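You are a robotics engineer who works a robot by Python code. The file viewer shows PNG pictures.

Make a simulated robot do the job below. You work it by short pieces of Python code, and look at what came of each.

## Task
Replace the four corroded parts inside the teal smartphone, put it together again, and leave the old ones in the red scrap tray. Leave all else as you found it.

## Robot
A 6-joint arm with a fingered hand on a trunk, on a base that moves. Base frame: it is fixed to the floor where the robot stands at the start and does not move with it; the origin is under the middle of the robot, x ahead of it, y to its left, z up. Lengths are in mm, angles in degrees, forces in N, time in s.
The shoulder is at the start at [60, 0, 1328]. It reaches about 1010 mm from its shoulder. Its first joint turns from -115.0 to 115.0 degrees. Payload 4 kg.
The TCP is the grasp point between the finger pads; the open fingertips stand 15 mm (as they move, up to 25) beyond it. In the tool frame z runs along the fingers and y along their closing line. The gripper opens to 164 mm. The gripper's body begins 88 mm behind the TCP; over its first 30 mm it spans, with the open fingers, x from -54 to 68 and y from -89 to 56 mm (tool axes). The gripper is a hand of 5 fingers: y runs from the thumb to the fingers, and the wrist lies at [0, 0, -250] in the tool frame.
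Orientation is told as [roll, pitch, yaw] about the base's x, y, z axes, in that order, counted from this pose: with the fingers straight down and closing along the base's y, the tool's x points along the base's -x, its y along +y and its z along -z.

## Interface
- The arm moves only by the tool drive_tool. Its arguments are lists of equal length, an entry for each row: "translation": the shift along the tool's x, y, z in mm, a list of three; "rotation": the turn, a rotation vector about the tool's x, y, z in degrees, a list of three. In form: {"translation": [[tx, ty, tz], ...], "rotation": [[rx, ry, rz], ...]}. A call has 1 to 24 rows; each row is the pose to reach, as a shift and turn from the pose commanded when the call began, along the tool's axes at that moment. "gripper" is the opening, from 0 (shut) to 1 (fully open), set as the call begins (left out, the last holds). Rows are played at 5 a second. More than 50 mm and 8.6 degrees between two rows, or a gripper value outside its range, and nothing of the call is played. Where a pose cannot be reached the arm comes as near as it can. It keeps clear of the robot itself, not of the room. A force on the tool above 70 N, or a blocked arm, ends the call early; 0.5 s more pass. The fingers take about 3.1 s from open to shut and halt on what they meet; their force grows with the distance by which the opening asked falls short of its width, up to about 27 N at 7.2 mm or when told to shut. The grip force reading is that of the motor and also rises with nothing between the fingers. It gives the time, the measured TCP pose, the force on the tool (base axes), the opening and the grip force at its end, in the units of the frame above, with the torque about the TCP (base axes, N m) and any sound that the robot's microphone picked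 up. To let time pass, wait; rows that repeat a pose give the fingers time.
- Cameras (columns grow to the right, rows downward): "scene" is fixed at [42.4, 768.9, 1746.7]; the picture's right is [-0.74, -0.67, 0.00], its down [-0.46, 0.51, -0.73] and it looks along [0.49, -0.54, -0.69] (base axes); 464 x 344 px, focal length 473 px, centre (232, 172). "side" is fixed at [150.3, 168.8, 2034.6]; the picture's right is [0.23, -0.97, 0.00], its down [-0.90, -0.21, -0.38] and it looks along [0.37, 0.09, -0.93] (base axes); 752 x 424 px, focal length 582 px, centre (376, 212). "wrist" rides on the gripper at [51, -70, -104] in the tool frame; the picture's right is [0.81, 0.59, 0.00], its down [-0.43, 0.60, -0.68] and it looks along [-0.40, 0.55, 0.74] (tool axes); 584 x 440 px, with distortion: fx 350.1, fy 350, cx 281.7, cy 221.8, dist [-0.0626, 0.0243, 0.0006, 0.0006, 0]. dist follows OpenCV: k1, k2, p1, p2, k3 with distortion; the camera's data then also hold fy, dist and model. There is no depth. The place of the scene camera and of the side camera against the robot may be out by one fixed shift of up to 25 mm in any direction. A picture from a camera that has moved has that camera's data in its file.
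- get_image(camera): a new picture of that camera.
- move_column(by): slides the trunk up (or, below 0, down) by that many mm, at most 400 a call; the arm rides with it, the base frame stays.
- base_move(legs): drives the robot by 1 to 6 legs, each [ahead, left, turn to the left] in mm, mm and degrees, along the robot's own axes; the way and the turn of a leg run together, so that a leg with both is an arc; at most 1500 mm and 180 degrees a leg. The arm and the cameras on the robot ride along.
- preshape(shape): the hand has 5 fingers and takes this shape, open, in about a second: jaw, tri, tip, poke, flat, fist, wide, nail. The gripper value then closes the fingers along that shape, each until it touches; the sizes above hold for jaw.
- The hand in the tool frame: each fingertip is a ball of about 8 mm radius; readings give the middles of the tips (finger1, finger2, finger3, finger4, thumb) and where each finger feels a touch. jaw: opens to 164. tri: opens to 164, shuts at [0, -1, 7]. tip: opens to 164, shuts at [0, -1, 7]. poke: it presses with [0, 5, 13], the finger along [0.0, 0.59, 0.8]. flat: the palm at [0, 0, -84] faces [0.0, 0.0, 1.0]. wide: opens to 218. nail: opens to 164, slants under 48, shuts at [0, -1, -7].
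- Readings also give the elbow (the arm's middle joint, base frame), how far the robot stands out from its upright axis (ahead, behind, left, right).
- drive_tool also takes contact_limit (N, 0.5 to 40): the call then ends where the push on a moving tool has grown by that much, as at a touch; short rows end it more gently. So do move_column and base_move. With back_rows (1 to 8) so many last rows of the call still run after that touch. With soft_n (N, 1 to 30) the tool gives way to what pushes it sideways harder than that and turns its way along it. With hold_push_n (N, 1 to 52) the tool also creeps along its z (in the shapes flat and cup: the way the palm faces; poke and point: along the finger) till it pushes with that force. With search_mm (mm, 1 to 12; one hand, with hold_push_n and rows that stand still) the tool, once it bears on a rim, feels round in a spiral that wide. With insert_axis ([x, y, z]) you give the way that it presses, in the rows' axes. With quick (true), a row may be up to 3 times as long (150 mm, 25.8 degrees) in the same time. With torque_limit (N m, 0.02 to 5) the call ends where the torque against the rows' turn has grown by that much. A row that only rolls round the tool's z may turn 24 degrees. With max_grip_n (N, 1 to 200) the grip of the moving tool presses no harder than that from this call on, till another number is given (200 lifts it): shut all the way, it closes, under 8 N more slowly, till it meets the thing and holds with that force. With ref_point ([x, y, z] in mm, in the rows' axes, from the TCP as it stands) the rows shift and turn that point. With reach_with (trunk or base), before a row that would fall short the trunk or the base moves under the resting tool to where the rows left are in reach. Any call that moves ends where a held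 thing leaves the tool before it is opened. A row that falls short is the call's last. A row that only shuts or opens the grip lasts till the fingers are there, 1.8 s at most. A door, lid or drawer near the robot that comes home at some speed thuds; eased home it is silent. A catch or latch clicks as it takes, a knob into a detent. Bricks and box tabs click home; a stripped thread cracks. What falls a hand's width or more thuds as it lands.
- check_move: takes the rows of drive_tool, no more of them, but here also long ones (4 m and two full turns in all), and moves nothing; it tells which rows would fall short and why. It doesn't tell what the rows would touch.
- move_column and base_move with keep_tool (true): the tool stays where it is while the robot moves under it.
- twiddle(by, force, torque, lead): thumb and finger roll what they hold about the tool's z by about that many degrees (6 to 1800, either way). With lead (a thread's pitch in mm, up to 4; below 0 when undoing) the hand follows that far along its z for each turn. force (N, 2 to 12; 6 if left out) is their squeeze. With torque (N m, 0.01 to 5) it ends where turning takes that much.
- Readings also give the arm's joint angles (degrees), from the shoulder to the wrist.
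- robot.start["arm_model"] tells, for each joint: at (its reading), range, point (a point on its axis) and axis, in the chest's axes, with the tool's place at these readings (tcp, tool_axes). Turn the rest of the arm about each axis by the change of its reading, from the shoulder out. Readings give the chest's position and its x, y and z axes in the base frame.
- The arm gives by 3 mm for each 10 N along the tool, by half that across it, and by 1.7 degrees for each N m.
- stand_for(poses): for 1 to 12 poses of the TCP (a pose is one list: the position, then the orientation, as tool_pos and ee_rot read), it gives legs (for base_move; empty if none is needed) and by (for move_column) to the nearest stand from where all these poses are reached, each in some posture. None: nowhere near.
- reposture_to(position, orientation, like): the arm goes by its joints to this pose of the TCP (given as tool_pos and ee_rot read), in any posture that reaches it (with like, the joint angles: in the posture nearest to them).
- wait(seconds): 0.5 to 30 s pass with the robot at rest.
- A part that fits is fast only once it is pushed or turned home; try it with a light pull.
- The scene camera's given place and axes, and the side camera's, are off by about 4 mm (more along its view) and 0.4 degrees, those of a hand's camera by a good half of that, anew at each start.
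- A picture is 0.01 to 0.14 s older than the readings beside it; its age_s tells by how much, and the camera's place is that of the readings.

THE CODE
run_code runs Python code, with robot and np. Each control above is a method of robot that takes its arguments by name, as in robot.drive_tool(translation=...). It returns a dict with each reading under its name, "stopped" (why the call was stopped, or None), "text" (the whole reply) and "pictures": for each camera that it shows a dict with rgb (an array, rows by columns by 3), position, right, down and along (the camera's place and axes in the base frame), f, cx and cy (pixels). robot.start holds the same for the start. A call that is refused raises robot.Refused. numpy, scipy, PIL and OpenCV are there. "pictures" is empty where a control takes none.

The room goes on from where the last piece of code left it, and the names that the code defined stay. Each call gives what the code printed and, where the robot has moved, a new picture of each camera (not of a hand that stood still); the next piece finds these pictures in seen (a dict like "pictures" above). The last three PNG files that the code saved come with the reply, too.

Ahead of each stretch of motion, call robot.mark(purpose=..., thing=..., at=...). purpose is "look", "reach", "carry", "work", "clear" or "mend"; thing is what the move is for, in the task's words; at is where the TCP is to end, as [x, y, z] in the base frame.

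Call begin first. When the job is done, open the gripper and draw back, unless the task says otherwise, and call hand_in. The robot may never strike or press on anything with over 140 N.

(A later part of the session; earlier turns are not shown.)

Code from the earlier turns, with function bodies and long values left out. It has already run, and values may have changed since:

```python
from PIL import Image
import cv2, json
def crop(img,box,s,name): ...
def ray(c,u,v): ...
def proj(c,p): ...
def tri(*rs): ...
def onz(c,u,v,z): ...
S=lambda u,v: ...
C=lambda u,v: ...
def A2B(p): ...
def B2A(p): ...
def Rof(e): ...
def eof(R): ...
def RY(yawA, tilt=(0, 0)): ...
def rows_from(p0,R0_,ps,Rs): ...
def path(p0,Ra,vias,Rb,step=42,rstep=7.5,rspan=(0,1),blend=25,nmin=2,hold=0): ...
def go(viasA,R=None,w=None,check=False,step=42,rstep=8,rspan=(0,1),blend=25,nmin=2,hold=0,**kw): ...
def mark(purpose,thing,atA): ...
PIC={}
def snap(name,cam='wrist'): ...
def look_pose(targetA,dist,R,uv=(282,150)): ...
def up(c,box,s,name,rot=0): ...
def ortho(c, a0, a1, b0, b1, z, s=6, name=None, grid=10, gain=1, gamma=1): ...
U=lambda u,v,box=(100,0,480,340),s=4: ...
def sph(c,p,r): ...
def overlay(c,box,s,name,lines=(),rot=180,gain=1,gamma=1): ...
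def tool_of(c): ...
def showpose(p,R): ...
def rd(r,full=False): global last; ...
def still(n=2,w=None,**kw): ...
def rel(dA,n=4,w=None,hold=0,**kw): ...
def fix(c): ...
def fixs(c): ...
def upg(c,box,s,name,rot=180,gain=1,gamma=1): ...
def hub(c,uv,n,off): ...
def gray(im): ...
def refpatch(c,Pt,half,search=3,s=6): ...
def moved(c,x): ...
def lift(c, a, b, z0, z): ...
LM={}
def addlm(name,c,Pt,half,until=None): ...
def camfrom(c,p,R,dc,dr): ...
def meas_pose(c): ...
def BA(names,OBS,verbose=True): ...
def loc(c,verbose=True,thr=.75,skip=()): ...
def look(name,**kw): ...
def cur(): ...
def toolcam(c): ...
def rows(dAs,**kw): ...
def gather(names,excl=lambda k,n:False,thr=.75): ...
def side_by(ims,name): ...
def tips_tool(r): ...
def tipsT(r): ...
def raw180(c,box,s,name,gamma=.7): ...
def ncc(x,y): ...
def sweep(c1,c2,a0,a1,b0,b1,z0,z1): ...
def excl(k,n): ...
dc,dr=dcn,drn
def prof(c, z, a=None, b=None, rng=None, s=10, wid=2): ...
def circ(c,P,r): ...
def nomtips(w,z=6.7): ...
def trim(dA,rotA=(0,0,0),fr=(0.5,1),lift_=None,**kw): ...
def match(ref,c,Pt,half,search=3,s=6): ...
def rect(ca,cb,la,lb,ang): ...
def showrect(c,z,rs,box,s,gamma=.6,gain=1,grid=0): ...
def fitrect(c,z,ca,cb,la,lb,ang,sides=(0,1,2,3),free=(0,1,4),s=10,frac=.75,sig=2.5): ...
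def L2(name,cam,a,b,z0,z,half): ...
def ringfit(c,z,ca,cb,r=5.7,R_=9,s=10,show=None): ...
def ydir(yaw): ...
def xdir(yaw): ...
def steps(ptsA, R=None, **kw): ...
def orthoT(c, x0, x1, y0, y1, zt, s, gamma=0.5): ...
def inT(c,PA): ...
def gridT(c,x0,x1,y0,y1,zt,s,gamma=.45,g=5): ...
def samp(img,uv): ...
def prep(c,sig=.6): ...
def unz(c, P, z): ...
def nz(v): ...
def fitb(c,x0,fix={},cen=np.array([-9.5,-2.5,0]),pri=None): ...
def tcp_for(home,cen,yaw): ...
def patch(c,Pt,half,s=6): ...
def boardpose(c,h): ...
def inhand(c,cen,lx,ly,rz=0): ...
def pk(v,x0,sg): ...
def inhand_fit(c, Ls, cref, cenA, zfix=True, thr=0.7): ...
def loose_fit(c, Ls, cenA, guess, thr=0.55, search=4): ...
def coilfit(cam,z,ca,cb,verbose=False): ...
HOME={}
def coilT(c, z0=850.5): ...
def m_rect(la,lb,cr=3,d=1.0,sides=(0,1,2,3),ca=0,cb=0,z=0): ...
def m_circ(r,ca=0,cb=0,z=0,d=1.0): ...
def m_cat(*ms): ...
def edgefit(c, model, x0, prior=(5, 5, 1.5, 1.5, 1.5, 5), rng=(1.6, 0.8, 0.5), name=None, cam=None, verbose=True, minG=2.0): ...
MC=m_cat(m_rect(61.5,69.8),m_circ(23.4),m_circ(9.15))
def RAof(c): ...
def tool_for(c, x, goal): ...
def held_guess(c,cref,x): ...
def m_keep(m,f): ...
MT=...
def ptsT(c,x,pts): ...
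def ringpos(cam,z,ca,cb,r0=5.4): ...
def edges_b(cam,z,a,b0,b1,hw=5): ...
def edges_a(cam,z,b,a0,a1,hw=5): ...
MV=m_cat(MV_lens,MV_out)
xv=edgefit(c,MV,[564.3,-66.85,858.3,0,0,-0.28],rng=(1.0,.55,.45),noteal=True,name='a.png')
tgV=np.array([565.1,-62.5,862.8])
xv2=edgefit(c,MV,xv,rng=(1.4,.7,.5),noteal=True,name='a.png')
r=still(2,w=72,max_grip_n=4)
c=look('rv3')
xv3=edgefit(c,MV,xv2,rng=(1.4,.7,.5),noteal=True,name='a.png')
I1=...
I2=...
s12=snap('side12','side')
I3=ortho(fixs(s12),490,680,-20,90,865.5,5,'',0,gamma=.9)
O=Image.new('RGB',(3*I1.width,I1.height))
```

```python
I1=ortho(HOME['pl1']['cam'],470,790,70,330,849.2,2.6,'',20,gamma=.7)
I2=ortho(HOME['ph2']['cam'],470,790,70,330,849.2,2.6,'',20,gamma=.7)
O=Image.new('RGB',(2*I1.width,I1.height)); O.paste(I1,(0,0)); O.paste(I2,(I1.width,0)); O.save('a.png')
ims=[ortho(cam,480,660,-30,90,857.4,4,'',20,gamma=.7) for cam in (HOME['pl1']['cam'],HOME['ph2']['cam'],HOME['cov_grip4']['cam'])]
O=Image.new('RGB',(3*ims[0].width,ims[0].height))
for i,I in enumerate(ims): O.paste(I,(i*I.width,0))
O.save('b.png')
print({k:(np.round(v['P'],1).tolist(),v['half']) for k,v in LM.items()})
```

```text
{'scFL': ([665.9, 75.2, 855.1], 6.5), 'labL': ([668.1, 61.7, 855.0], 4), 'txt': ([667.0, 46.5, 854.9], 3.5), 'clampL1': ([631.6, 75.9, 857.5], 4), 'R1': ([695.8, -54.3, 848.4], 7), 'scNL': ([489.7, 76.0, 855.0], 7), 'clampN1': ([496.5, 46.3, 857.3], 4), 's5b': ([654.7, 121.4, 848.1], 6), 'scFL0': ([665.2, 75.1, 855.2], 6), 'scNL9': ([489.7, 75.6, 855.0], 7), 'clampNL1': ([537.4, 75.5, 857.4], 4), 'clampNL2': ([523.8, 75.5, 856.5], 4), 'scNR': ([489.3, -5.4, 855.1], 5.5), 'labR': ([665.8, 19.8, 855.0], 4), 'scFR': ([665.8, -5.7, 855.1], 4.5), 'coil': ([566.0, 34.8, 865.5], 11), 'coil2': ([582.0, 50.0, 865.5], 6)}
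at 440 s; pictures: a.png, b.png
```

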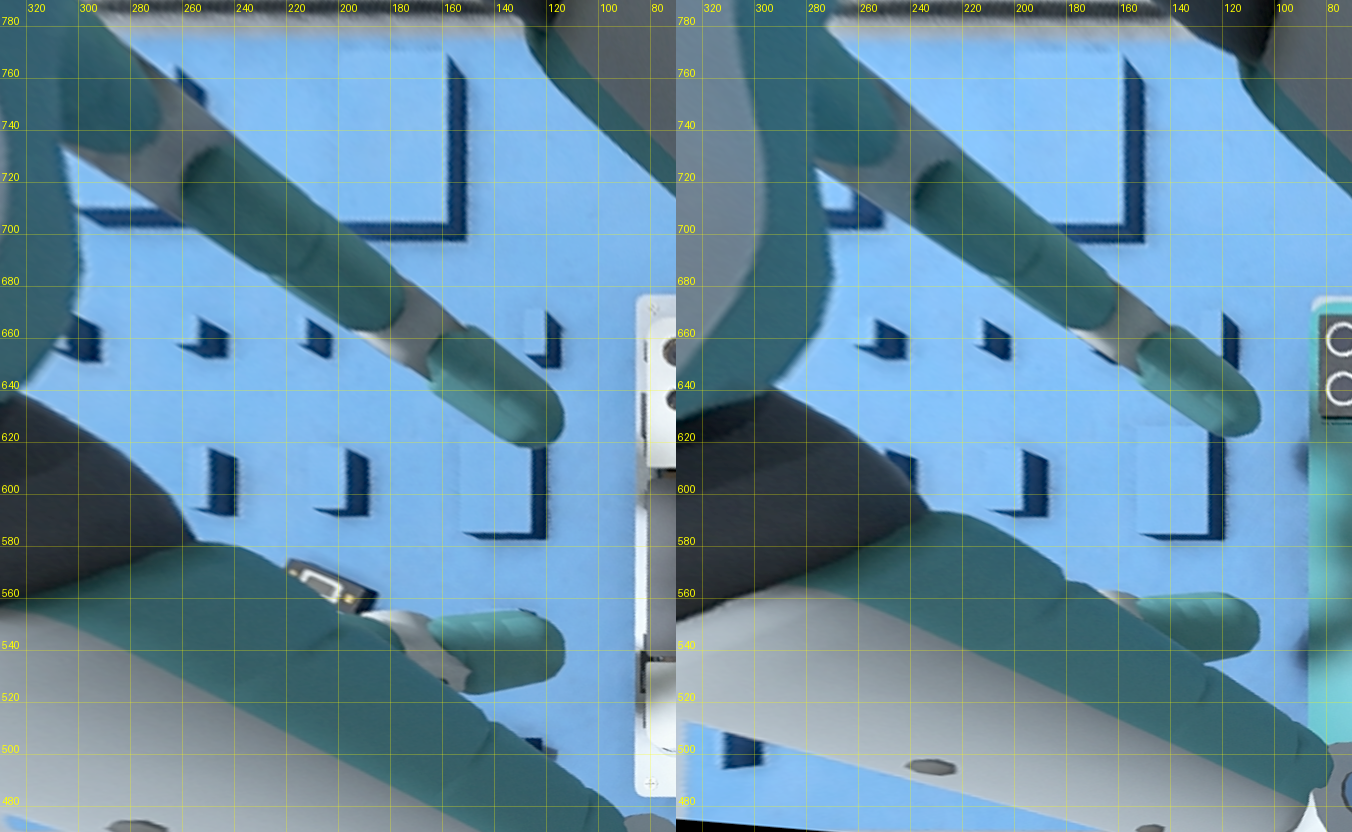

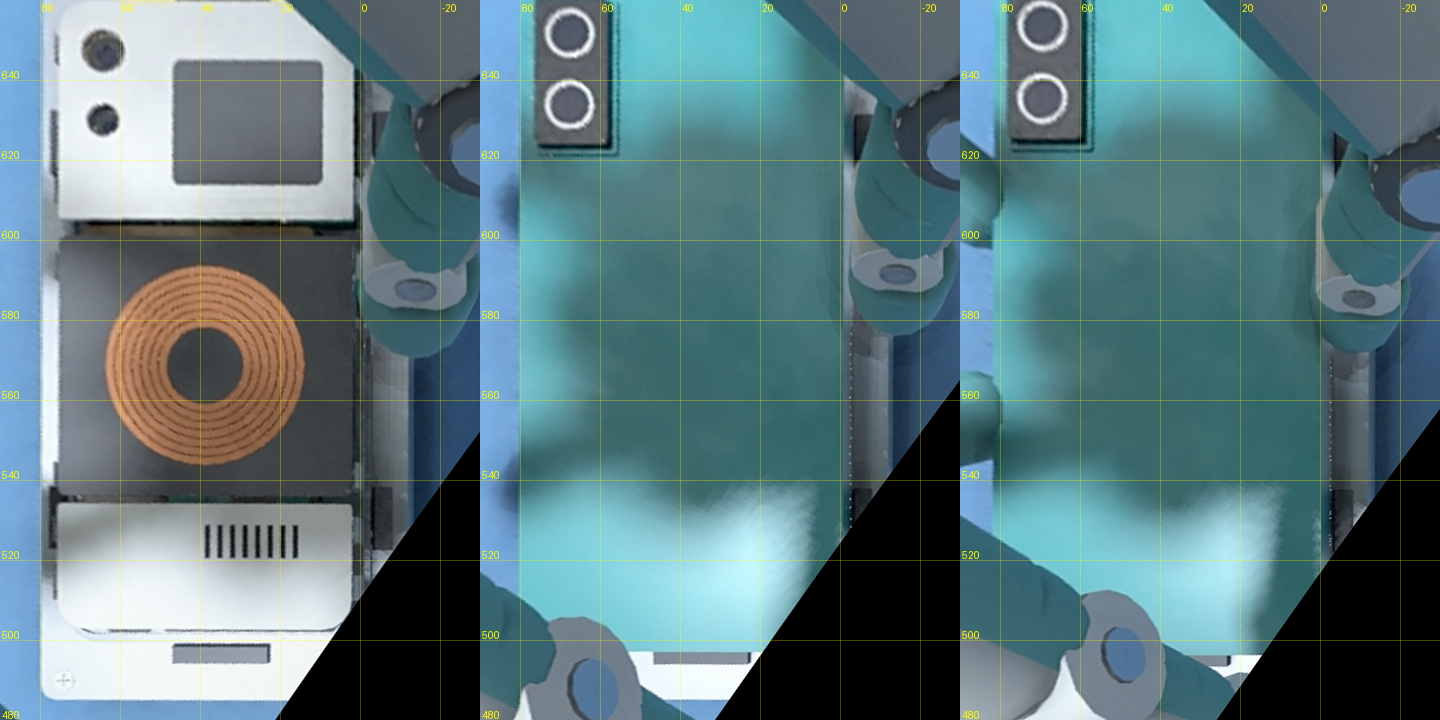

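```python
cam=HOME['pl1']['cam']
for k,P,h in [('m4c',[585.3,125.8,849.2],3.8),('p197',[594.2,197,849.2],4),('p197f',[616,197,849.2],4),('p212',[654.5,211,849.2],4.5),('pbig',[704.3,157.7,849.2],5),('p121f',[669,120.5,849.2],4),('clR',[538,-8,857.4],2.6),('clN_r',[494.2,23,857.4],2.2),('clN_l',[494.2,46.5,857.4],2.2)]: addlm(k,cam,P,h)
NEW=['m4c','p197','p197f','p212','pbig','p121f','clR','clN_r','clN_l']
oldk=tuple(k for k in LM if k not in NEW)
for n in ['rc8','nba12','co2']:
    c0=PIC[n] if n!='co2' else HOME[n]; print(n,'was',showpose(c0['p'],c0['R'])); _=loc(dict(PIC[n]),skip=oldk)
for n in ['ph1','ph2','cov_pre','cov_grip4']:
    HOME[n]=loc(dict(PIC[n]),skip=('coil','coil2'))
    x=edgefit(HOME[n],MV,[577.7,34.7,866.8,0,0,0],rng=(1.0,.6,.5),noteal=True)
    print('   rings',ringpos(HOME[n]['cam'],869.4,640.5,59),ringpos(HOME[n]['cam'],869.4,624,59),edges_b(HOME[n]['cam'],866.8,570,69,76),edges_b(HOME[n]['cam'],866.8,550,-7,0),edges_a(HOME[n]['cam'],866.8,30,496,503))
```

```text
rc8 was A [571.11  40.74 880.55] rot [ 0.18  0.8  -1.97]
LOC A [571.07  40.7  880.47] rot [ 0.16  0.81 -2.01] corr [-0.6  -0.15 -1.46] n 7 rms px 0.10 ['p197', 'p197f', 'pbig', 'p121f', 'clR', 'clN_r', 'clN_l']
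nba12 was A [564.51  42.78 883.43] rot [-0.03 -0.34  0.39]
LOC A [564.5   42.75 883.3 ] rot [-0.03 -0.3   0.36] corr [-0.   -0.7  -0.24] n 7 rms px 0.09 ['p197', 'p197f', 'pbig', 'p121f', 'clR', 'clN_r', 'clN_l']
co2 was A [567.02  49.23 879.01] rot [-0.11  0.13 -0.13]
LOC A [567.01  49.12 879.02] rot [-0.11  0.15 -0.14] corr [0.15 0.02 0.06] n 7 rms px 0.19 ['p197', 'p197f', 'pbig', 'p121f', 'clR', 'clN_r', 'clN_l']
LOC A [580.89  49.64 924.15] rot [ 0.27 -0.4  -0.06] corr [ 0.28  0.9  -1.25] n 10 rms px 0.17 ['scNL', 's5b', 'scNL9', 'm4c', 'p197', 'p197f', 'p212', 'pbig', 'p121f', 'clN_l']
edgefit [578.17  34.25 867.82  -0.37   0.98   0.49] n 406 of 550 med px 0.14
   rings [640.89, 59.14, 5.04] [624.62, 59.19, 5.04] [(75.55, 2.5), (74.45, 22.8), (72.55, 19.6), (71.55, 2.0)] [(-0.95, 1.5), (-1.95, 1.7), (-2.65, 1.8), (-3.65, 4.6)] [(502.25, 2.7), (501.25, 2.6), (500.65, 2.6), (499.15, 8.3), (497.55, 1.4), (496.45, 1.6)]
LOC A [579.81  43.25 883.36] rot [-0.03  0.16 -0.16] corr [0.25 0.13 0.14] n 7 rms px 0.05 ['m4c', 'p197', 'p197f', 'p212', 'pbig', 'p121f', 'clN_l']
edgefit [577.86  35.01 867.32  -1.26   0.08  -0.21] n 393 of 550 med px 0.14
   rings [640.84, 59.19, 5.01] [624.56, 59.23, 5.02] [(72.85, 2.3)] [(-2.55, 3.3), (-3.45, 2.0), (-3.95, 1.7), (-4.55, 7.8), (-5.25, 2.0)] [(499.15, 22.3), (496.95, 1.8), (496.35, 43.3)]
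LOC A [580.71  42.21 867.3 ] rot [-0.12  0.21  0.34] corr [ 0.26 -0.29  0.38] n 5 rms px 0.18 ['m4c', 'p197', 'p121f', 'clR', 'clN_r']
edgefit [577.87  34.87 867.34  -1.01   0.07  -0.24] n 376 of 550 med px 0.15
   rings [641.0, 59.13, 5.05] [624.68, 59.22, 5.02] [(72.65, 2.7)] [(-2.65, 3.1), (-3.25, 1.2), (-3.95, 1.7), (-4.45, 2.3), (-4.95, 8.7), (-5.75, 2.1)] [(499.15, 17.9), (497.25, 1.6), (496.65, 40.3)]
LOC A [580.26  40.52 869.97] rot [-0.   -0.08 -0.14] corr [ 0.59  0.15 -0.3 ] n 6 rms px 0.13 ['m4c', 'p197', 'p197f', 'p121f', 'clR', 'clN_r']
edgefit [577.87  34.87 867.49  -1.05   0.12  -0.2 ] n 344 of 550 med px 0.17
   rings [641.09, 59.23, 5.04] [624.8, 59.33, 5.03] [(72.85, 1.9)] [(-2.55, 2.8), (-3.95, 1.8), (-4.45, 1.4), (-4.95, 7.7), (-5.85, 2.0)] [(501.35, 3.8), (500.75, 3.8), (500.05, 3.7), (499.05, 9.2), (498.35, 1.8), (497.65, 2.2)]
at 440 s; pictures: none, as the robot has not moved
```

```python
goalV=np.array([577.87,34.87,879.5,-0.6,0.1,-0.2])
P,Rg=tool_for(PIC['rv3'],xv3,goalV); print(showpose(A2B(P),Rg))
mark('carry','back cover',P)
r=rows([[0,0,2],[0,0,7],[0,0,14]],w=70,max_grip_n=6)
c=look('rv4'); g=held_guess(c,PIC['rv3'],xv3); print(np.round(g,2)); xv4=edgefit(c,MV,g,rng=(1.2,.6,.5),noteal=True)
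if np.abs(xv4-g)[:3].max()<1.5:
    r=go([[565,-62,888],[567,-50,891],[P[0]-2,P[1]-14,891],P+[0,0,4],P],Rg,step=13,blend=7)
    c=look('rv5'); print(r['fingertips'])
    g=held_guess(c,PIC['rv4'],xv4); print(np.round(g,2)); xv5=edgefit(c,MV,g,rng=(1.2,.6,.5),noteal=True,name='a.png')
```

```text
A [579.54  39.42 882.77] rot [ 0.06 -0.22 -0.55]
t 441.5 A [565.56 -62.06 876.24] rot [ 0.12 -0.24 -0.43] read [565.95 -62.27 875.7 ] F [-0.07 -0.29  0.3 ] M [ 0.01 -0.    0.01] w 81.7 g 5.9 ['touch: [-, [27.9, 33.0, 5.6], [-28.3, 33.5, 7.1], -, [-0.5, -42.5, 6.1]]']
LOC A [565.56 -62.06 876.24] rot [ 0.12 -0.24 -0.43] corr [-0.  0.  0.] n 0 rms px -1.00 []
[563.9  -66.61 872.97  -0.54   0.08  -0.08]
edgefit [564.26 -66.8  872.44  -0.04  -0.18  -0.17] n 383 of 550 med px 0.15
t 444.4 A [579.64  38.96 882.  ] rot [ 0.15 -0.19 -0.44] read [580.36  39.55 882.3 ] F [-0.29  0.07  0.5 ] M [-0.02 -0.01 -0.01] w 81.7 g 5.5 ['touch: [-, [29.0, 31.1, 6.4], [-28.9, 32.6, 6.2], -, [0.6, -43.2, 5.6]]']
LOC A [579.65  38.98 881.98] rot [ 0.15 -0.19 -0.44] corr [-0.74 -0.03 -0.69] n 6 rms px 0.04 ['m4c', 'p197', 'p197f', 'pbig', 'p121f', 'clR']
[[89.5, -29.6, 5.6], [28.6, 39.0, 5.4], [-29.2, 38.0, 6.3], [-93.2, -29.9, 4.1], [0.0, -49.2, 5.8]]
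[578.34  34.24 878.18  -0.01  -0.14  -0.18]
edgefit [578.72  34.44 877.55   0.54  -0.21  -0.16] n 356 of 550 med px 0.16
at 444 s; pictures: scene, wrist, side, a.png
```

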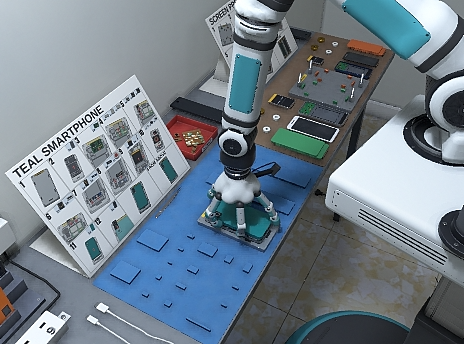

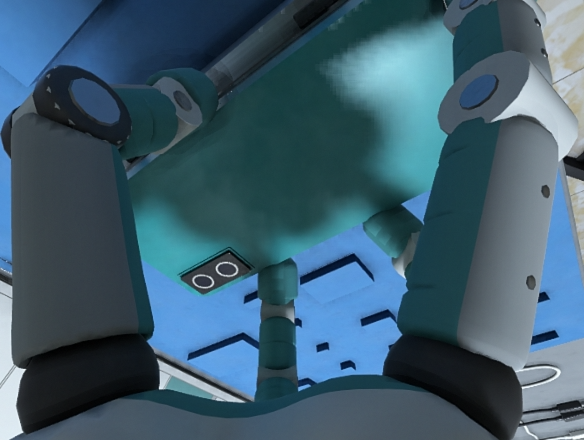

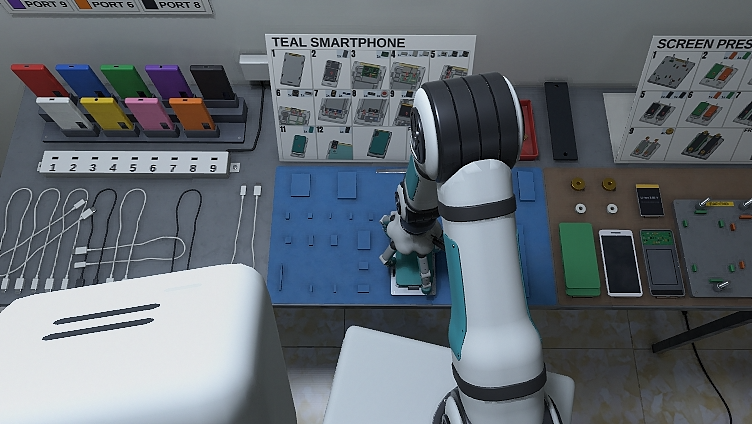

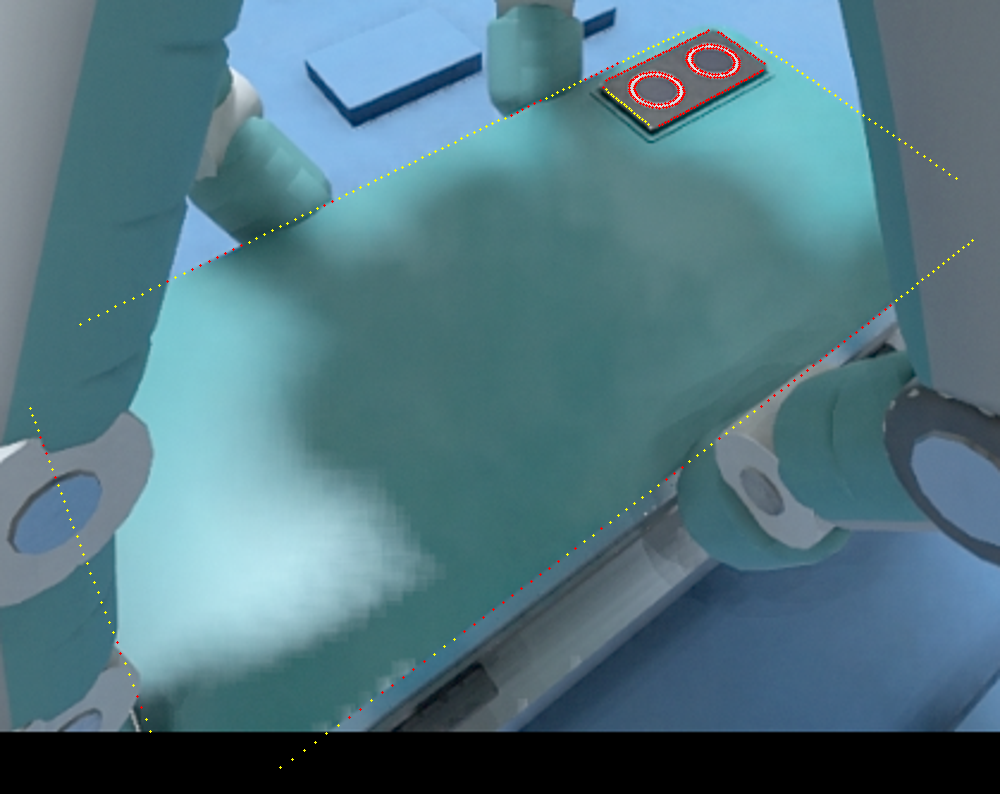

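```python
def covmeas(c,ztop,cen=(577.87,34.87),cam=None):
    cam=cam or c['cam']; a0,b0=cen
    r1=ringpos(cam,ztop+2.6,a0+63.0,b0+24.35); r2=ringpos(cam,ztop+2.6,a0+46.7,b0+24.35)
    L=[max(edges_b2(cam,ztop,a0+d,b0+36,b0+40),key=lambda e:e[1],default=(0,0)) for d in(-40,-5,8,68)]
    Rr=[edges_b2(cam,ztop,a0+d,b0-41,b0-36) for d in(-45,-25,45)]
    print('rings',r1,r2,'left',L,'right',Rr)
def edges_b2(cam,z,a,b0,b1,hw=3,thr=.5):
    im=ortho(cam,a-hw,a+hw,b0-1,b1+1,z,10).astype(np.float32); im=(255*(im/255)**.7).mean(0); im=cv2.GaussianBlur(im[None],(0,0),2)[0]; g=np.linalg.norm(np.gradient(im,axis=0),axis=1)
    return [(round(b1+1-(i+.5)/10,2),round(float(g[i]),1)) for i in range(10,len(g)-10) if g[i]>thr and g[i]>=g[i-1] and g[i]>g[i+1]]
print('home'); covmeas(HOME['cov_pre'],866.8); covmeas(HOME['cov_grip4'],866.8)
# the same hand pose for all in-hand pictures
c5=PIC['rv5']
for n in ['rv3','rv4','rv5']:
    cam=camfrom(PIC[n],c5['p'],c5['R'],dc,dr); print(n); covmeas(None,878.0,(578.3,34.3),cam)
print(np.round(held_guess(c5,PIC['rv3'],xv3),2))
for n in ['rv3']:
    c_=loc(dict(PIC[n]),thr=.6)
x=edgefit(c5,MV,[578.3,34.3,878.2,0,0,-0.2],rng=(.9,.6,.5),noteal=True,minG=.6,keep=lambda p:p[0]>-70,name='a.png')
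```

```text
home
rings [640.99, 59.14, 5.04] [624.68, 59.22, 5.02] left [(72.92, 11.3), (72.62, 3.2), (72.62, 2.5), (72.32, 2.2)] right [[(-2.58, 15.3), (-3.88, 3.7), (-4.38, 3.4), (-4.88, 12.0), (-5.78, 8.8)], [(-2.68, 3.3), (-3.88, 1.8), (-4.98, 8.3), (-5.78, 2.4)], [(-2.98, 4.0), (-4.08, 1.1), (-5.48, 2.6)]]
rings [641.09, 59.23, 5.04] [624.8, 59.33, 5.02] left [(72.92, 11.6), (72.82, 1.5), (72.72, 1.7), (72.62, 2.1)] right [[(-1.28, 1.0), (-2.58, 6.8), (-3.98, 3.9), (-4.48, 3.1), (-4.98, 11.8), (-5.78, 6.7)], [(-2.58, 2.9), (-3.88, 1.7), (-4.38, 1.3), (-4.98, 7.9), (-5.78, 2.5)], [(-2.08, 0.6), (-2.88, 0.9)]]
rv3
rings [641.39, 59.1, 5.07] [625.07, 59.12, 5.07] left [(74.05, 8.2), (72.85, 25.7), (72.85, 23.9), (72.65, 20.9)] right [[(-3.15, 3.5), (-5.35, 8.9), (-6.05, 2.5)], [(-3.25, 4.6), (-5.35, 7.4), (-6.15, 2.6)], [(-3.25, 2.4), (-4.25, 1.3), (-5.25, 0.8), (-6.15, 0.6)]]
rv4
rings [641.75, 58.8, 5.1] [625.34, 58.81, 5.1] left [(72.35, 20.6), (72.35, 10.4), (72.35, 9.2), (72.25, 8.5)] right [[(-3.55, 3.2), (-5.75, 15.2), (-6.35, 3.1)], [(-3.55, 2.3), (-5.75, 10.1), (-6.45, 2.5)], [(-3.75, 2.8), (-4.55, 1.4)]]
rv5
rings [641.81, 58.73, 5.08] [625.36, 58.71, 5.08] left [(72.15, 14.1), (72.25, 3.3), (72.25, 2.1), (72.25, 2.9)] right [[(-3.65, 3.2), (-5.95, 10.2), (-6.65, 3.1)], [(-3.65, 3.2), (-6.05, 8.3)], [(-2.95, 0.7), (-3.75, 3.9), (-4.55, 1.9), (-5.65, 1.5)]]
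[577.99  34.43 878.71  -0.51   0.12  -0.09]
LOC A [564.73 -62.19 863.24] rot [ 0.16 -0.24 -0.42] corr [0.15 0.35 0.91] n 1 rms px 0.07 ['scFR']
edgefit [578.98  34.61 877.13   0.87  -0.21  -0.13] n 433 of 550 med px 0.18
at 444 s; pictures: a.png
```

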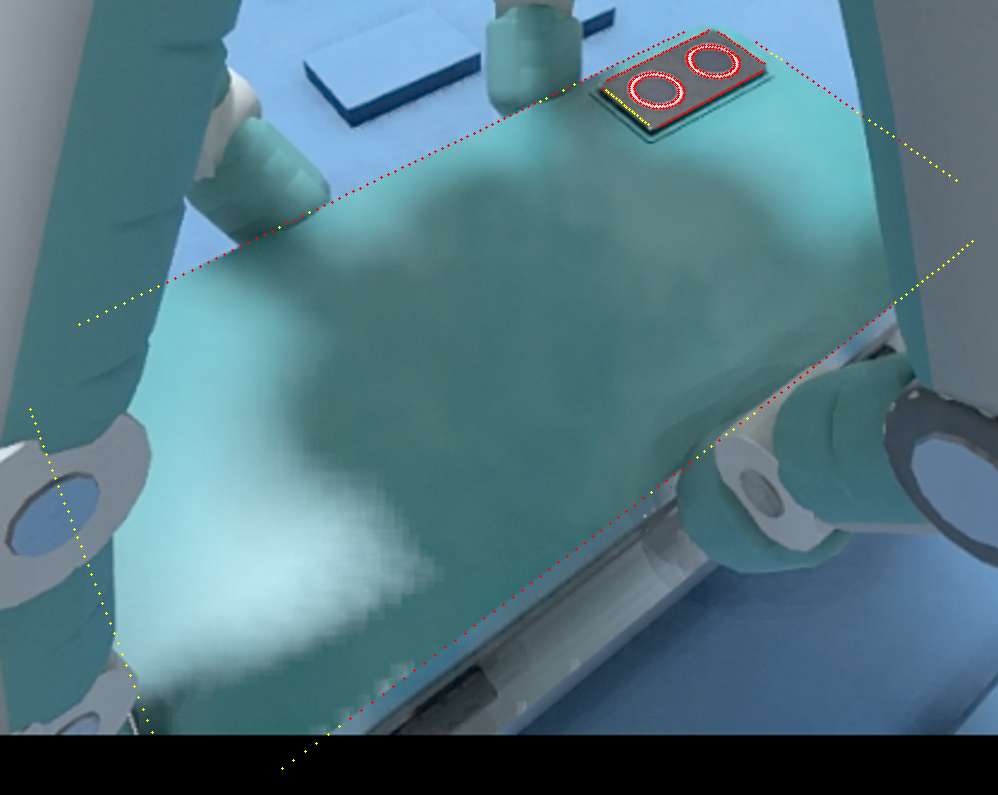

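```python
def covrel(c,zg):
    # offsets of the cover against its first seat, from its rings and long edges
    def m(cam,z,a0,b0):
        r1=ringpos(cam,z+2.6,a0+63.0,b0+24.35); r2=ringpos(cam,z+2.6,a0+46.7,b0+24.35)
        L=[max(edges_b2(cam,z,a0+d,b0+36.3,b0+39.3),key=lambda e:e[1],default=(np.nan,0))[0] for d in(-52,-5,8,68)]
        Rr=[max([e for e in edges_b2(cam,z,a0+d,b0-38.9,b0-36.2) if e[1]>1.2],key=lambda e:e[0],default=(np.nan,0))[0] for d in(-35,-25,-18)]
        return np.array(r1),np.array(r2),np.array(L),np.array(Rr)
    if 'H' not in covrel.__dict__:
        hs=[m(HOME[n]['cam'],866.8,577.9,34.9) for n in('cov_pre','cov_grip4')]; covrel.H=[np.nanmean([h[i] for h in hs],0) for i in range(4)]; print(covrel.H)
    H=covrel.H; z=zg; a0,b0=577.9,34.7
    for it in range(2):
        q=m(c['cam'],z,a0,b0); D=c['cam']['position'][2]-z
        s1=(np.nanmean(q[2][1:3])-np.nanmedian(q[3]))/(np.nanmean(H[2][1:3])-np.nanmedian(H[3])); s2=(q[0][0]-q[1][0])/(H[0][0]-H[1][0])
        dz1,dz2=D*(1-1/s1),D*(1-1/s2)
        da=(q[0][0]+q[1][0]-H[0][0]-H[1][0])/2
        print('plane %.2f (%.2f over seat) scale dz %.2f %.2f'%(z,z-866.8,dz1,dz2),'da %.2f'%da,'db rings %.2f'%((q[0][1]+q[1][1]-H[0][1]-H[1][1])/2),'left',np.round(q[2]-H[2],2),'right',np.round(q[3]-H[3],2))
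        z+=np.clip(.75*dz1+.25*dz2,-1.5,1.5)
o=covrel(PIC['rv5'],878.7)
mark('carry','back cover',[579.7,40.1,879.5])
r=trim([0,1.0,-2.3],(0,0,-0.22),fr=(0.6,1),contact_limit=2.5)
c=look('rv6'); o=covrel(c,c['p'][2]-3.25)
```

```text
[array([641.05,  59.19,   5.04]), array([624.74,  59.28,   5.03]), array([72.95, 72.7 , 72.7 , 72.45]), array([-2.55, -2.6 , -2.65])]
plane 878.70 (11.90 over seat) scale dz 0.15 0.24 da -0.00 db rings -1.10 left [-0.9  -1.15 -1.15 -0.9 ] right [-1.3  -1.25 -1.2 ]
plane 878.87 (12.07 over seat) scale dz 0.07 -0.03 da -0.17 db rings -1.24 left [-1.1  -1.35 -1.25 -1.  ] right [-1.3  -1.35 -1.3 ]
t 445.1 A [579.38  40.27 880.56] rot [ 0.14 -0.19 -0.45] read [580.04  40.34 879.9 ] F [ 1.07  0.16 -1.2 ] M [0.   0.   0.02] w 81.7 g 6.2 ['touch: [-, [29.3, 31.8, 6.6], [-28.4, 32.6, 6.5], -, [0.1, -42.7, 6.5]]']
LOC A [579.39  40.29 880.55] rot [ 0.14 -0.19 -0.45] corr [-0.41 -0.26 -0.3 ] n 6 rms px 0.07 ['m4c', 'p197', 'p197f', 'pbig', 'p121f', 'clR']
plane 877.30 (10.50 over seat) scale dz 0.15 0.10 da -0.31 db rings 0.17 left [-1.7   0.15  0.15  0.3 ] right [0.   0.05 0.1 ]
plane 877.43 (10.63 over seat) scale dz -0.07 -0.03 da -0.44 db rings 0.05 left [-1.8   0.05 -0.05  0.2 ] right [0.   0.05 0.  ]
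at 445 s; pictures: scene, wrist, side
```

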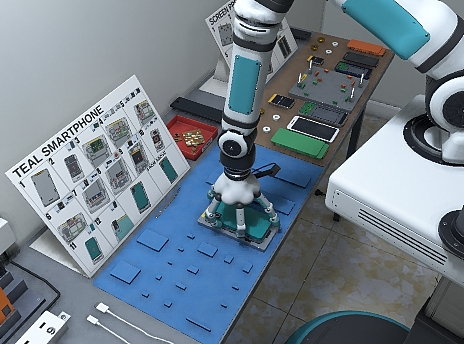

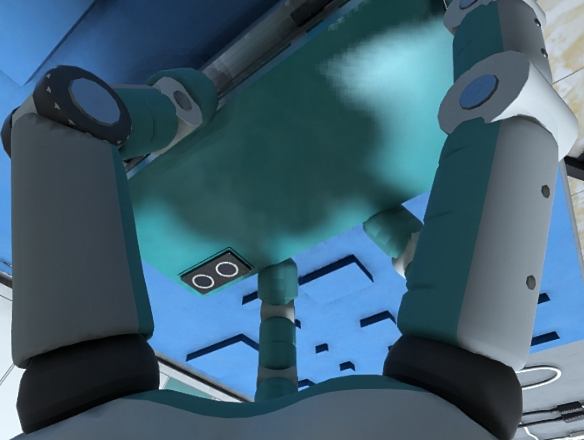

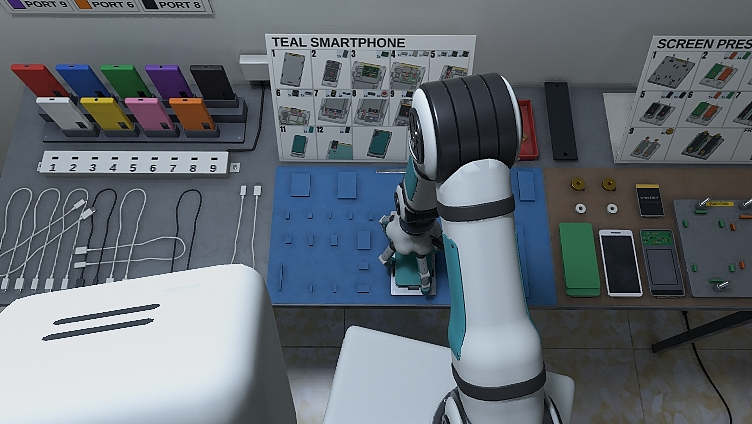

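```python
mark('carry','back cover',[579.8,40.3,871.4])
r=rows([[0.25,0,-1.2],[0.3,0,-2.4],[0.3,0,-3.6],[0.3,0,-5.0],[0.3,0,-6.3],[0.3,0,-7.4],[0.3,0,-8.3],[0.3,0,-9.0]],contact_limit=2.5)
c=look('rv7'); print(r['fingertips']); o=covrel(c,c['p'][2]-3.15)
ims=[raw180(p,(100,120,584,440),1.5,None,gamma=.6) for p in (c,PIC['cov_grip4'])]
O=Image.new('RGB',(2*ims[0].width,ims[0].height)); O.paste(ims[0],(0,0)); O.paste(ims[1],(ims[0].width,0)); O.save('a.png')
```

```text
t 447.0 A [579.32  40.06 871.46] rot [ 0.14 -0.22 -0.43] read [579.4   41.11 871.3 ] F [-0.38 -0.32  0.6 ] M [0. 0. 0.] w 81.2 g 5.8 ['touch: [-, [29.1, 31.9, 6.9], [-29.6, 32.8, 7.4], -, [-0.3, -43.7, 5.9]]']
LOC A [579.33  40.06 871.46] rot [ 0.14 -0.22 -0.42] corr [ 0.46 -0.74 -0.09] n 5 rms px 0.15 ['m4c', 'p197', 'p197f', 'p121f', 'clR']
[[89.5, -29.6, 5.6], [28.6, 38.7, 6.4], [-29.8, 39.7, 7.0], [-93.2, -29.9, 4.1], [0.0, -49.2, 5.8]]
plane 868.31 (1.51 over seat) scale dz -0.67 -0.86 da -0.77 db rings -0.48 left [-0.9  -0.65 -0.55 -0.6 ] right [-0.2  -0.15 -0.2 ]
plane 867.59 (0.79 over seat) scale dz 0.15 -0.10 da -0.06 db rings 0.12 left [-0.2   0.05  0.05  0.1 ] right [-0.1  -0.05  0.  ]
at 447 s; pictures: scene, wrist, side, a.png
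```

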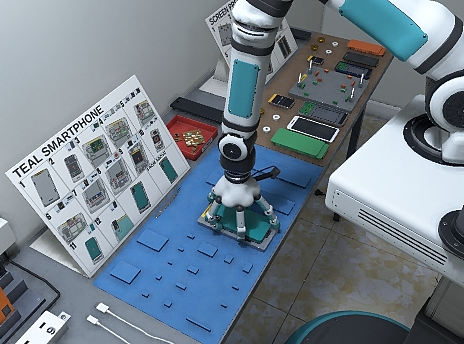

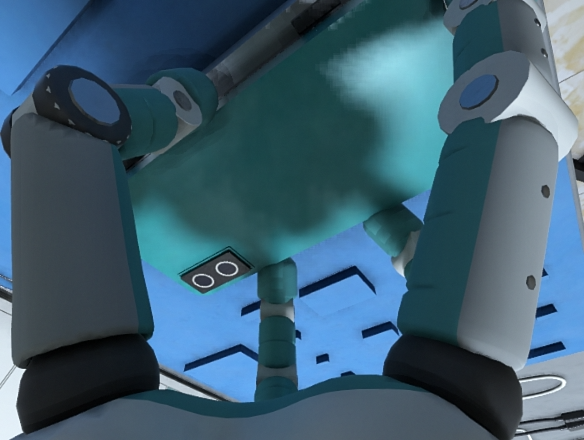

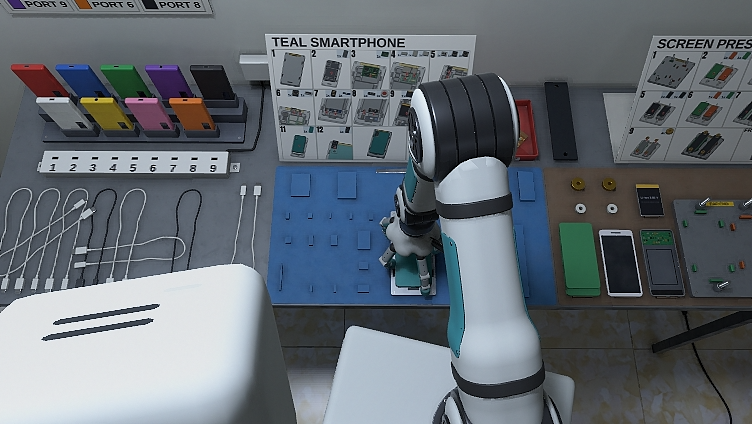

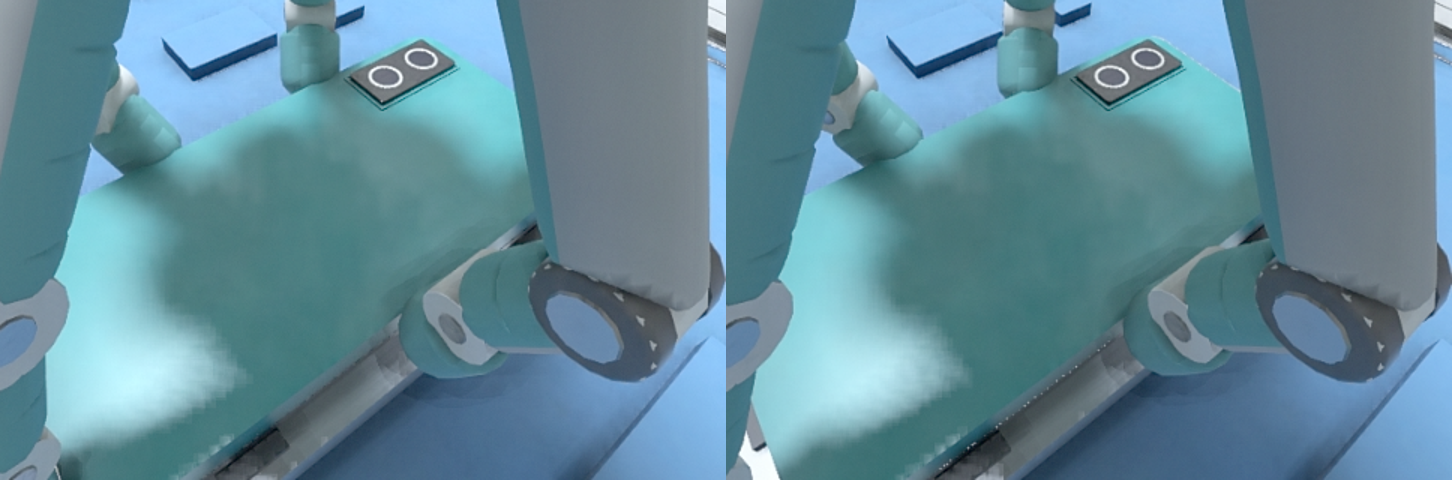

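```python
mark('clear','back cover',[579.3,40.1,887])
r=still(2,w=88)
r=rows([[0,0,3],[0,0,9],[0,0,15.5]])
mark('reach','back cover',[577.8,39.9,886.5])
r=steps([[578.8,40,887],[578.3,40,886.8],[577.8,39.9,886.5],[577.8,39.9,886.3]],RY(0),w=48,max_grip_n=10)
c=look('rv8'); print(r['fingertips'])
cam=c['cam']; print(ringpos(cam,870.3,640.5,59),ringpos(cam,870.3,624,59),edges_a(cam,867.7,35,496,503),edges_b2(cam,867.7,540,-4,-1.5))
raw180(c,(0,0,584,440),2,'a.png',gamma=.6)
```

```text
t 448.5 A [579.12  40.08 871.2 ] rot [ 0.11 -0.19 -0.46] read [579.18  41.06 871.  ] F [-0.97  0.23  0.5 ] M [-0.02 -0.03 -0.03] w 87.8 g 0.0 ['mean force: [-0.17, 0.07, 0.42]']
t 449.5 A [579.02  39.11 886.62] rot [ 0.13 -0.2  -0.43] read [579.17  38.39 886.3 ] F [0.02 0.1  0.3 ] M [ 0.01 -0.03  0.01] w 87.8 g 0.2 []
t 450.8 A [578.34  40.68 886.4 ] rot [-0.21  0.23 -0.05] read [577.42  41.89 887.  ] F [-0.11  0.85 -0.2 ] M [ 0.01 -0.01  0.  ] w 55.6 g 9.9 []
LOC A [578.33  40.67 886.41] rot [-0.21  0.23 -0.06] corr [ 0.42 -0.25 -0.48] n 8 rms px 0.07 ['m4c', 'p197', 'p197f', 'p212', 'pbig', 'p121f', 'clN_r', 'clN_l']
[[112.1, -36.9, -10.2], [19.9, 26.8, 6.6], [-20.3, 26.9, 6.4], [-112.2, -37.6, -10.9], [0.0, -33.4, 6.0]]
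[640.92, 59.3, 5.02] [624.62, 59.33, 5.03] [(498.75, 23.3), (496.95, 2.4), (496.35, 45.6)] [(-2.65, 2.7), (-3.75, 2.4)]
at 451 s; pictures: scene, wrist, side, a.png
```

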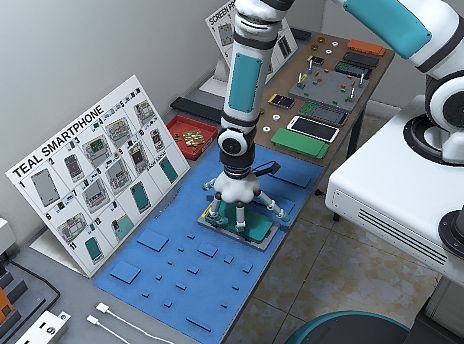

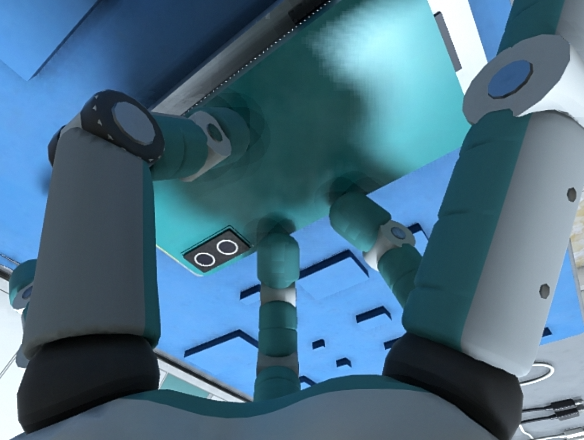

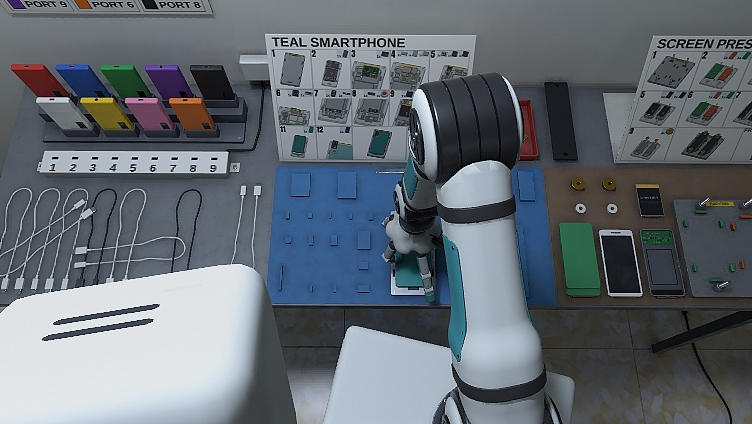

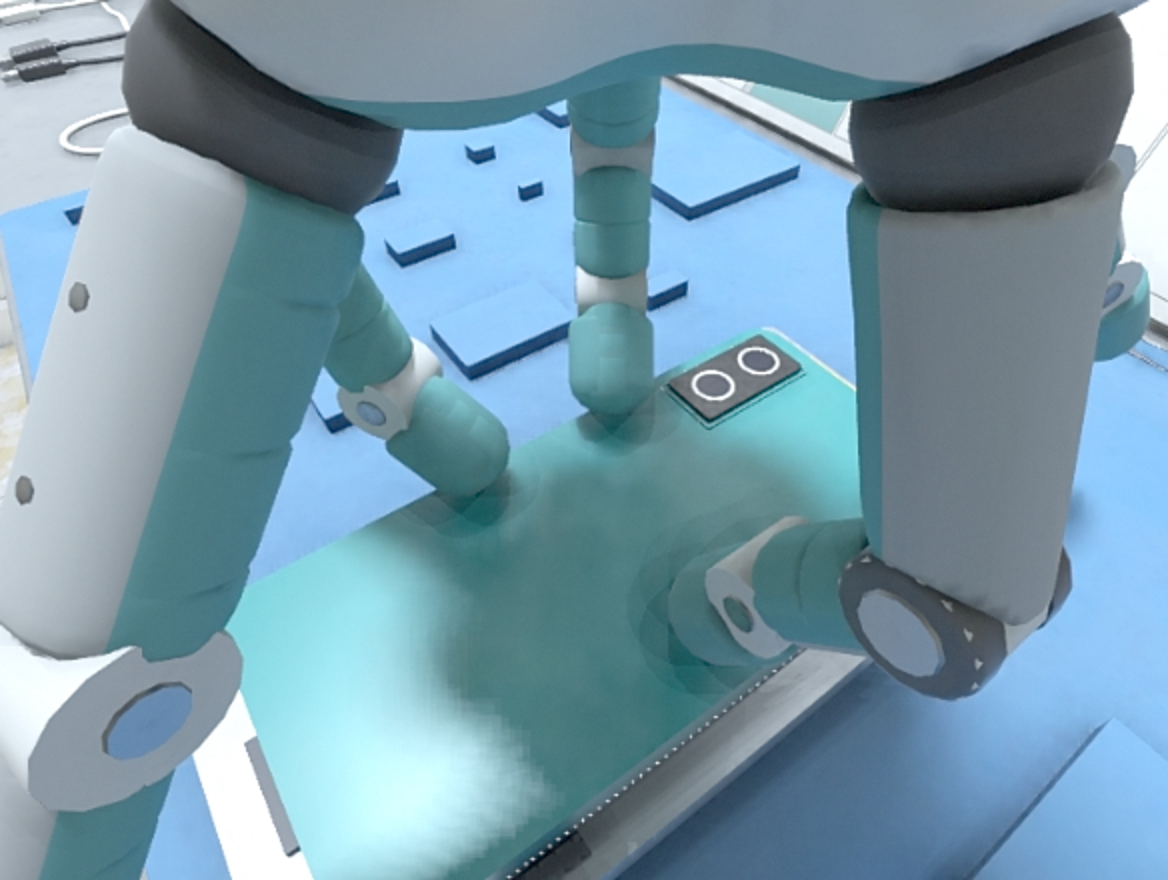

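```python
mark('work','back cover',[578.3,40.5,880.5])
r=rows([[0,0,-1.6],[0,0,-2.6],[0,0,-3.3],[0,0,-4.0],[0,0,-4.7],[0,0,-5.4],[0,0,-6.0]],contact_limit=16)
c=look('rv9'); print(r['fingertips'])
cam=c['cam']; print(ringpos(cam,869.4,640.5,59),ringpos(cam,869.4,624,59),edges_a(cam,866.8,35,496,503),edges_b2(cam,866.8,540,-6,-1.5))
raw180(c,(0,0,584,440),2,'a.png',gamma=.6)
```

```text
t 452.6 A [578.46  40.82 882.32] rot [-0.12  0.25 -0.08] read [578.31  40.86 881.5 ] F [-0.04 -1.02  4.3 ] M [-0.03 -0.01 -0.01] w 47.6 g 0.1 ['touch: [-, [17.0, 24.8, 16.1], [-18.3, 25.3, 15.5], -, [-0.9, -34.5, 15.8]]', 'heard: snap']
LOC A [578.47  40.81 882.32] rot [-0.12  0.25 -0.08] corr [ 0.11  0.6  -0.33] n 8 rms px 0.13 ['m4c', 'p197', 'p197f', 'pbig', 'p121f', 'clR', 'clN_r', 'clN_l']
[[112.1, -36.9, -10.2], [17.8, 26.5, 6.0], [-18.9, 26.6, 5.7], [-113.6, -35.8, -11.3], [-0.4, -32.0, 7.2]]
[641.03, 59.02, 5.02] [624.76, 59.11, 5.02] [(499.15, 21.7), (496.85, 2.1), (496.25, 36.1)] [(-2.55, 2.4), (-3.65, 2.5), (-4.25, 6.2), (-4.85, 13.6), (-5.65, 0.8)]
at 453 s; pictures: scene, wrist, side, a.png
```

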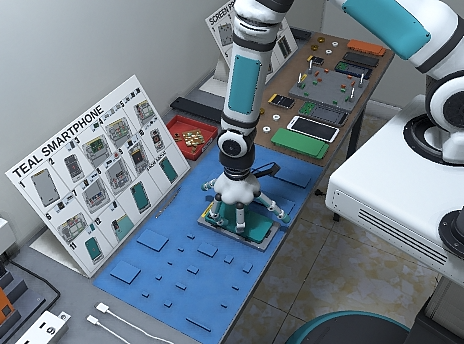

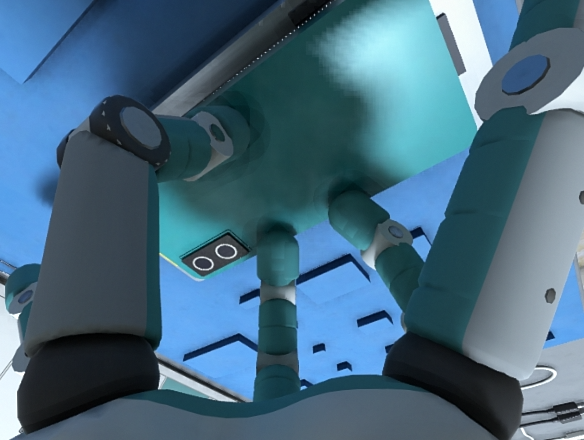

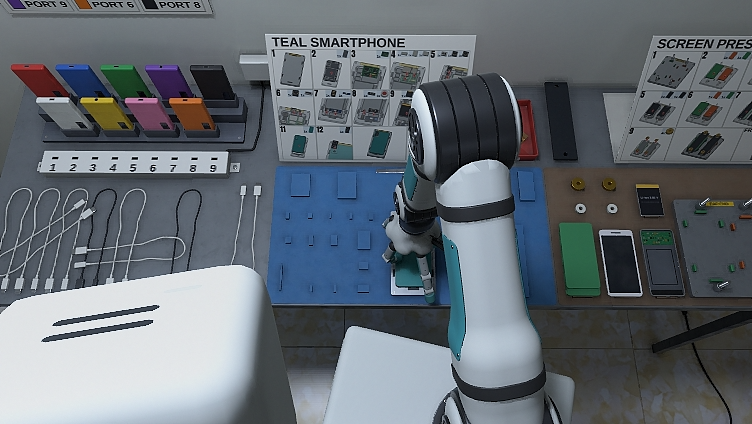

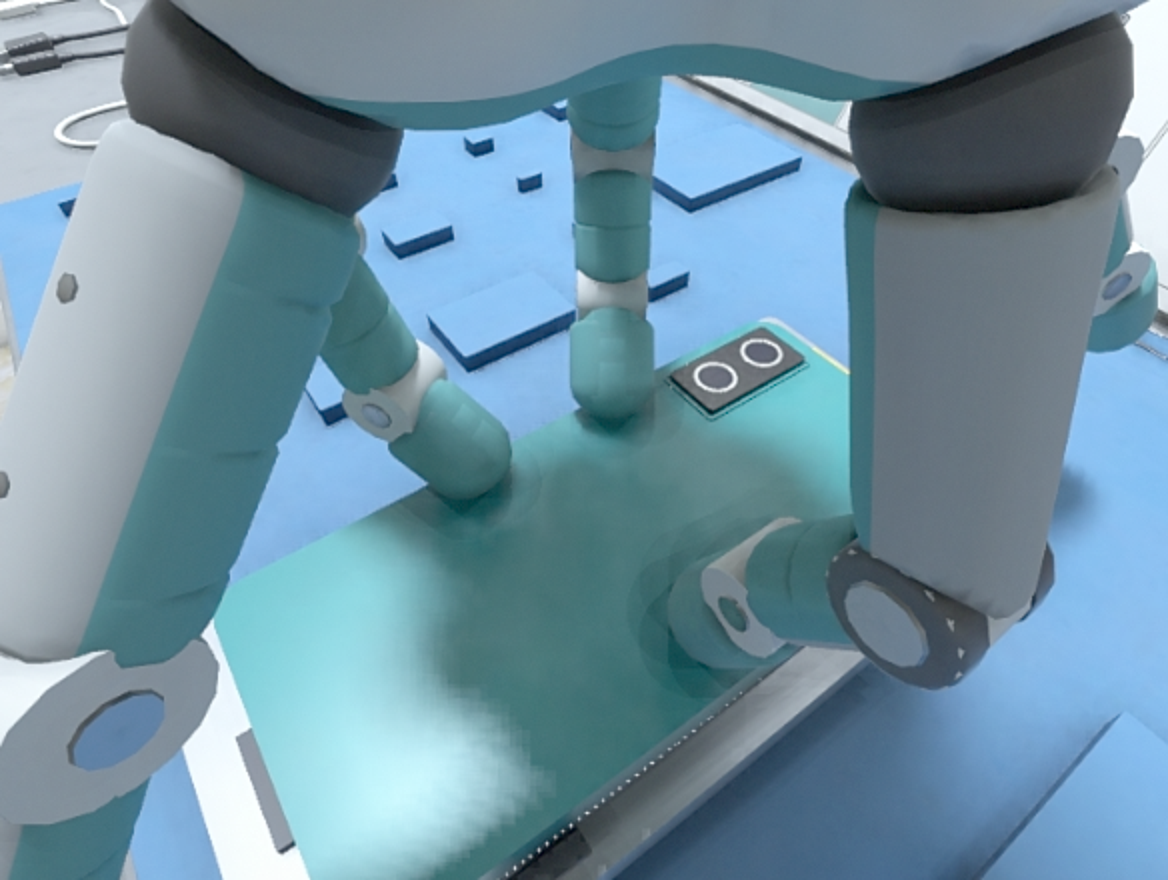

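```python
mark('clear','back cover',[578,36,1000])
r=rows([[0,0,4],[0,0,12]])
r=go([[579,40,930],[585,36,1000]],RY(0),w=164,step=14,blend=20)
r=rd(robot.wait(seconds=1.5))
c=look('fin1')
cam=c['cam']; print(ringpos(cam,869.4,640.5,59),ringpos(cam,869.4,624,59),edges_a(cam,866.8,35,496,503))
raw180(c,(0,0,584,440),2,'a.png',gamma=.7)
s=snap('side_fin','side'); sc=snap('scene_fin','scene')
I1=Image.fromarray(s['rgb']).crop((260,80,600,320)).resize((1190,840),Image.BICUBIC); I1.save('b.png')
I2=Image.fromarray(sc['rgb']).crop((140,100,320,260)).resize((1080,960),Image.BICUBIC); I2.save('c.png')
```

```text
t 453.4 A [577.72  40.77 892.27] rot [-0.18  0.17 -0.05] read [577.23  41.52 893.2 ] F [ 0.35 -0.7   0.3 ] M [-0.   -0.02  0.  ] w 48.1 g 0.0 []
t 456.2 A [584.95  36.03 999.32] rot [ 0.05 -0.27 -0.01] read [ 584.85   35.92 1000.2 ] F [ 0.37 -0.19 -0.3 ] M [ 0.03 -0.01  0.  ] w 164.1 g 0.1 []
t 457.7 A [584.85  36.03 999.23] rot [ 0.04 -0.26 -0.04] read [ 584.75   35.94 1000.1 ] F [-0.09 -0.39 -0.8 ] M [-0.01  0.02  0.  ] w 164.1 g 0.1 ['mean force: [0.16, -0.17, 0.11]']
LOC A [584.86  36.03 999.2 ] rot [ 0.04 -0.26 -0.03] corr [-0.72 -0.25 -0.98] n 11 rms px 0.32 ['scFL', 'labL', 'txt', 'scNL', 'scNL9', 'labR', 'scFR', 'm4c', 'p197', 'p197f', 'p121f']
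[640.92, 59.0, 5.02] [624.63, 59.04, 5.02] [(502.45, 3.0), (501.25, 2.9), (499.15, 9.3), (496.55, 1.9)]
at 458 s; pictures: scene, wrist, side, a.png, b.png, c.png
```

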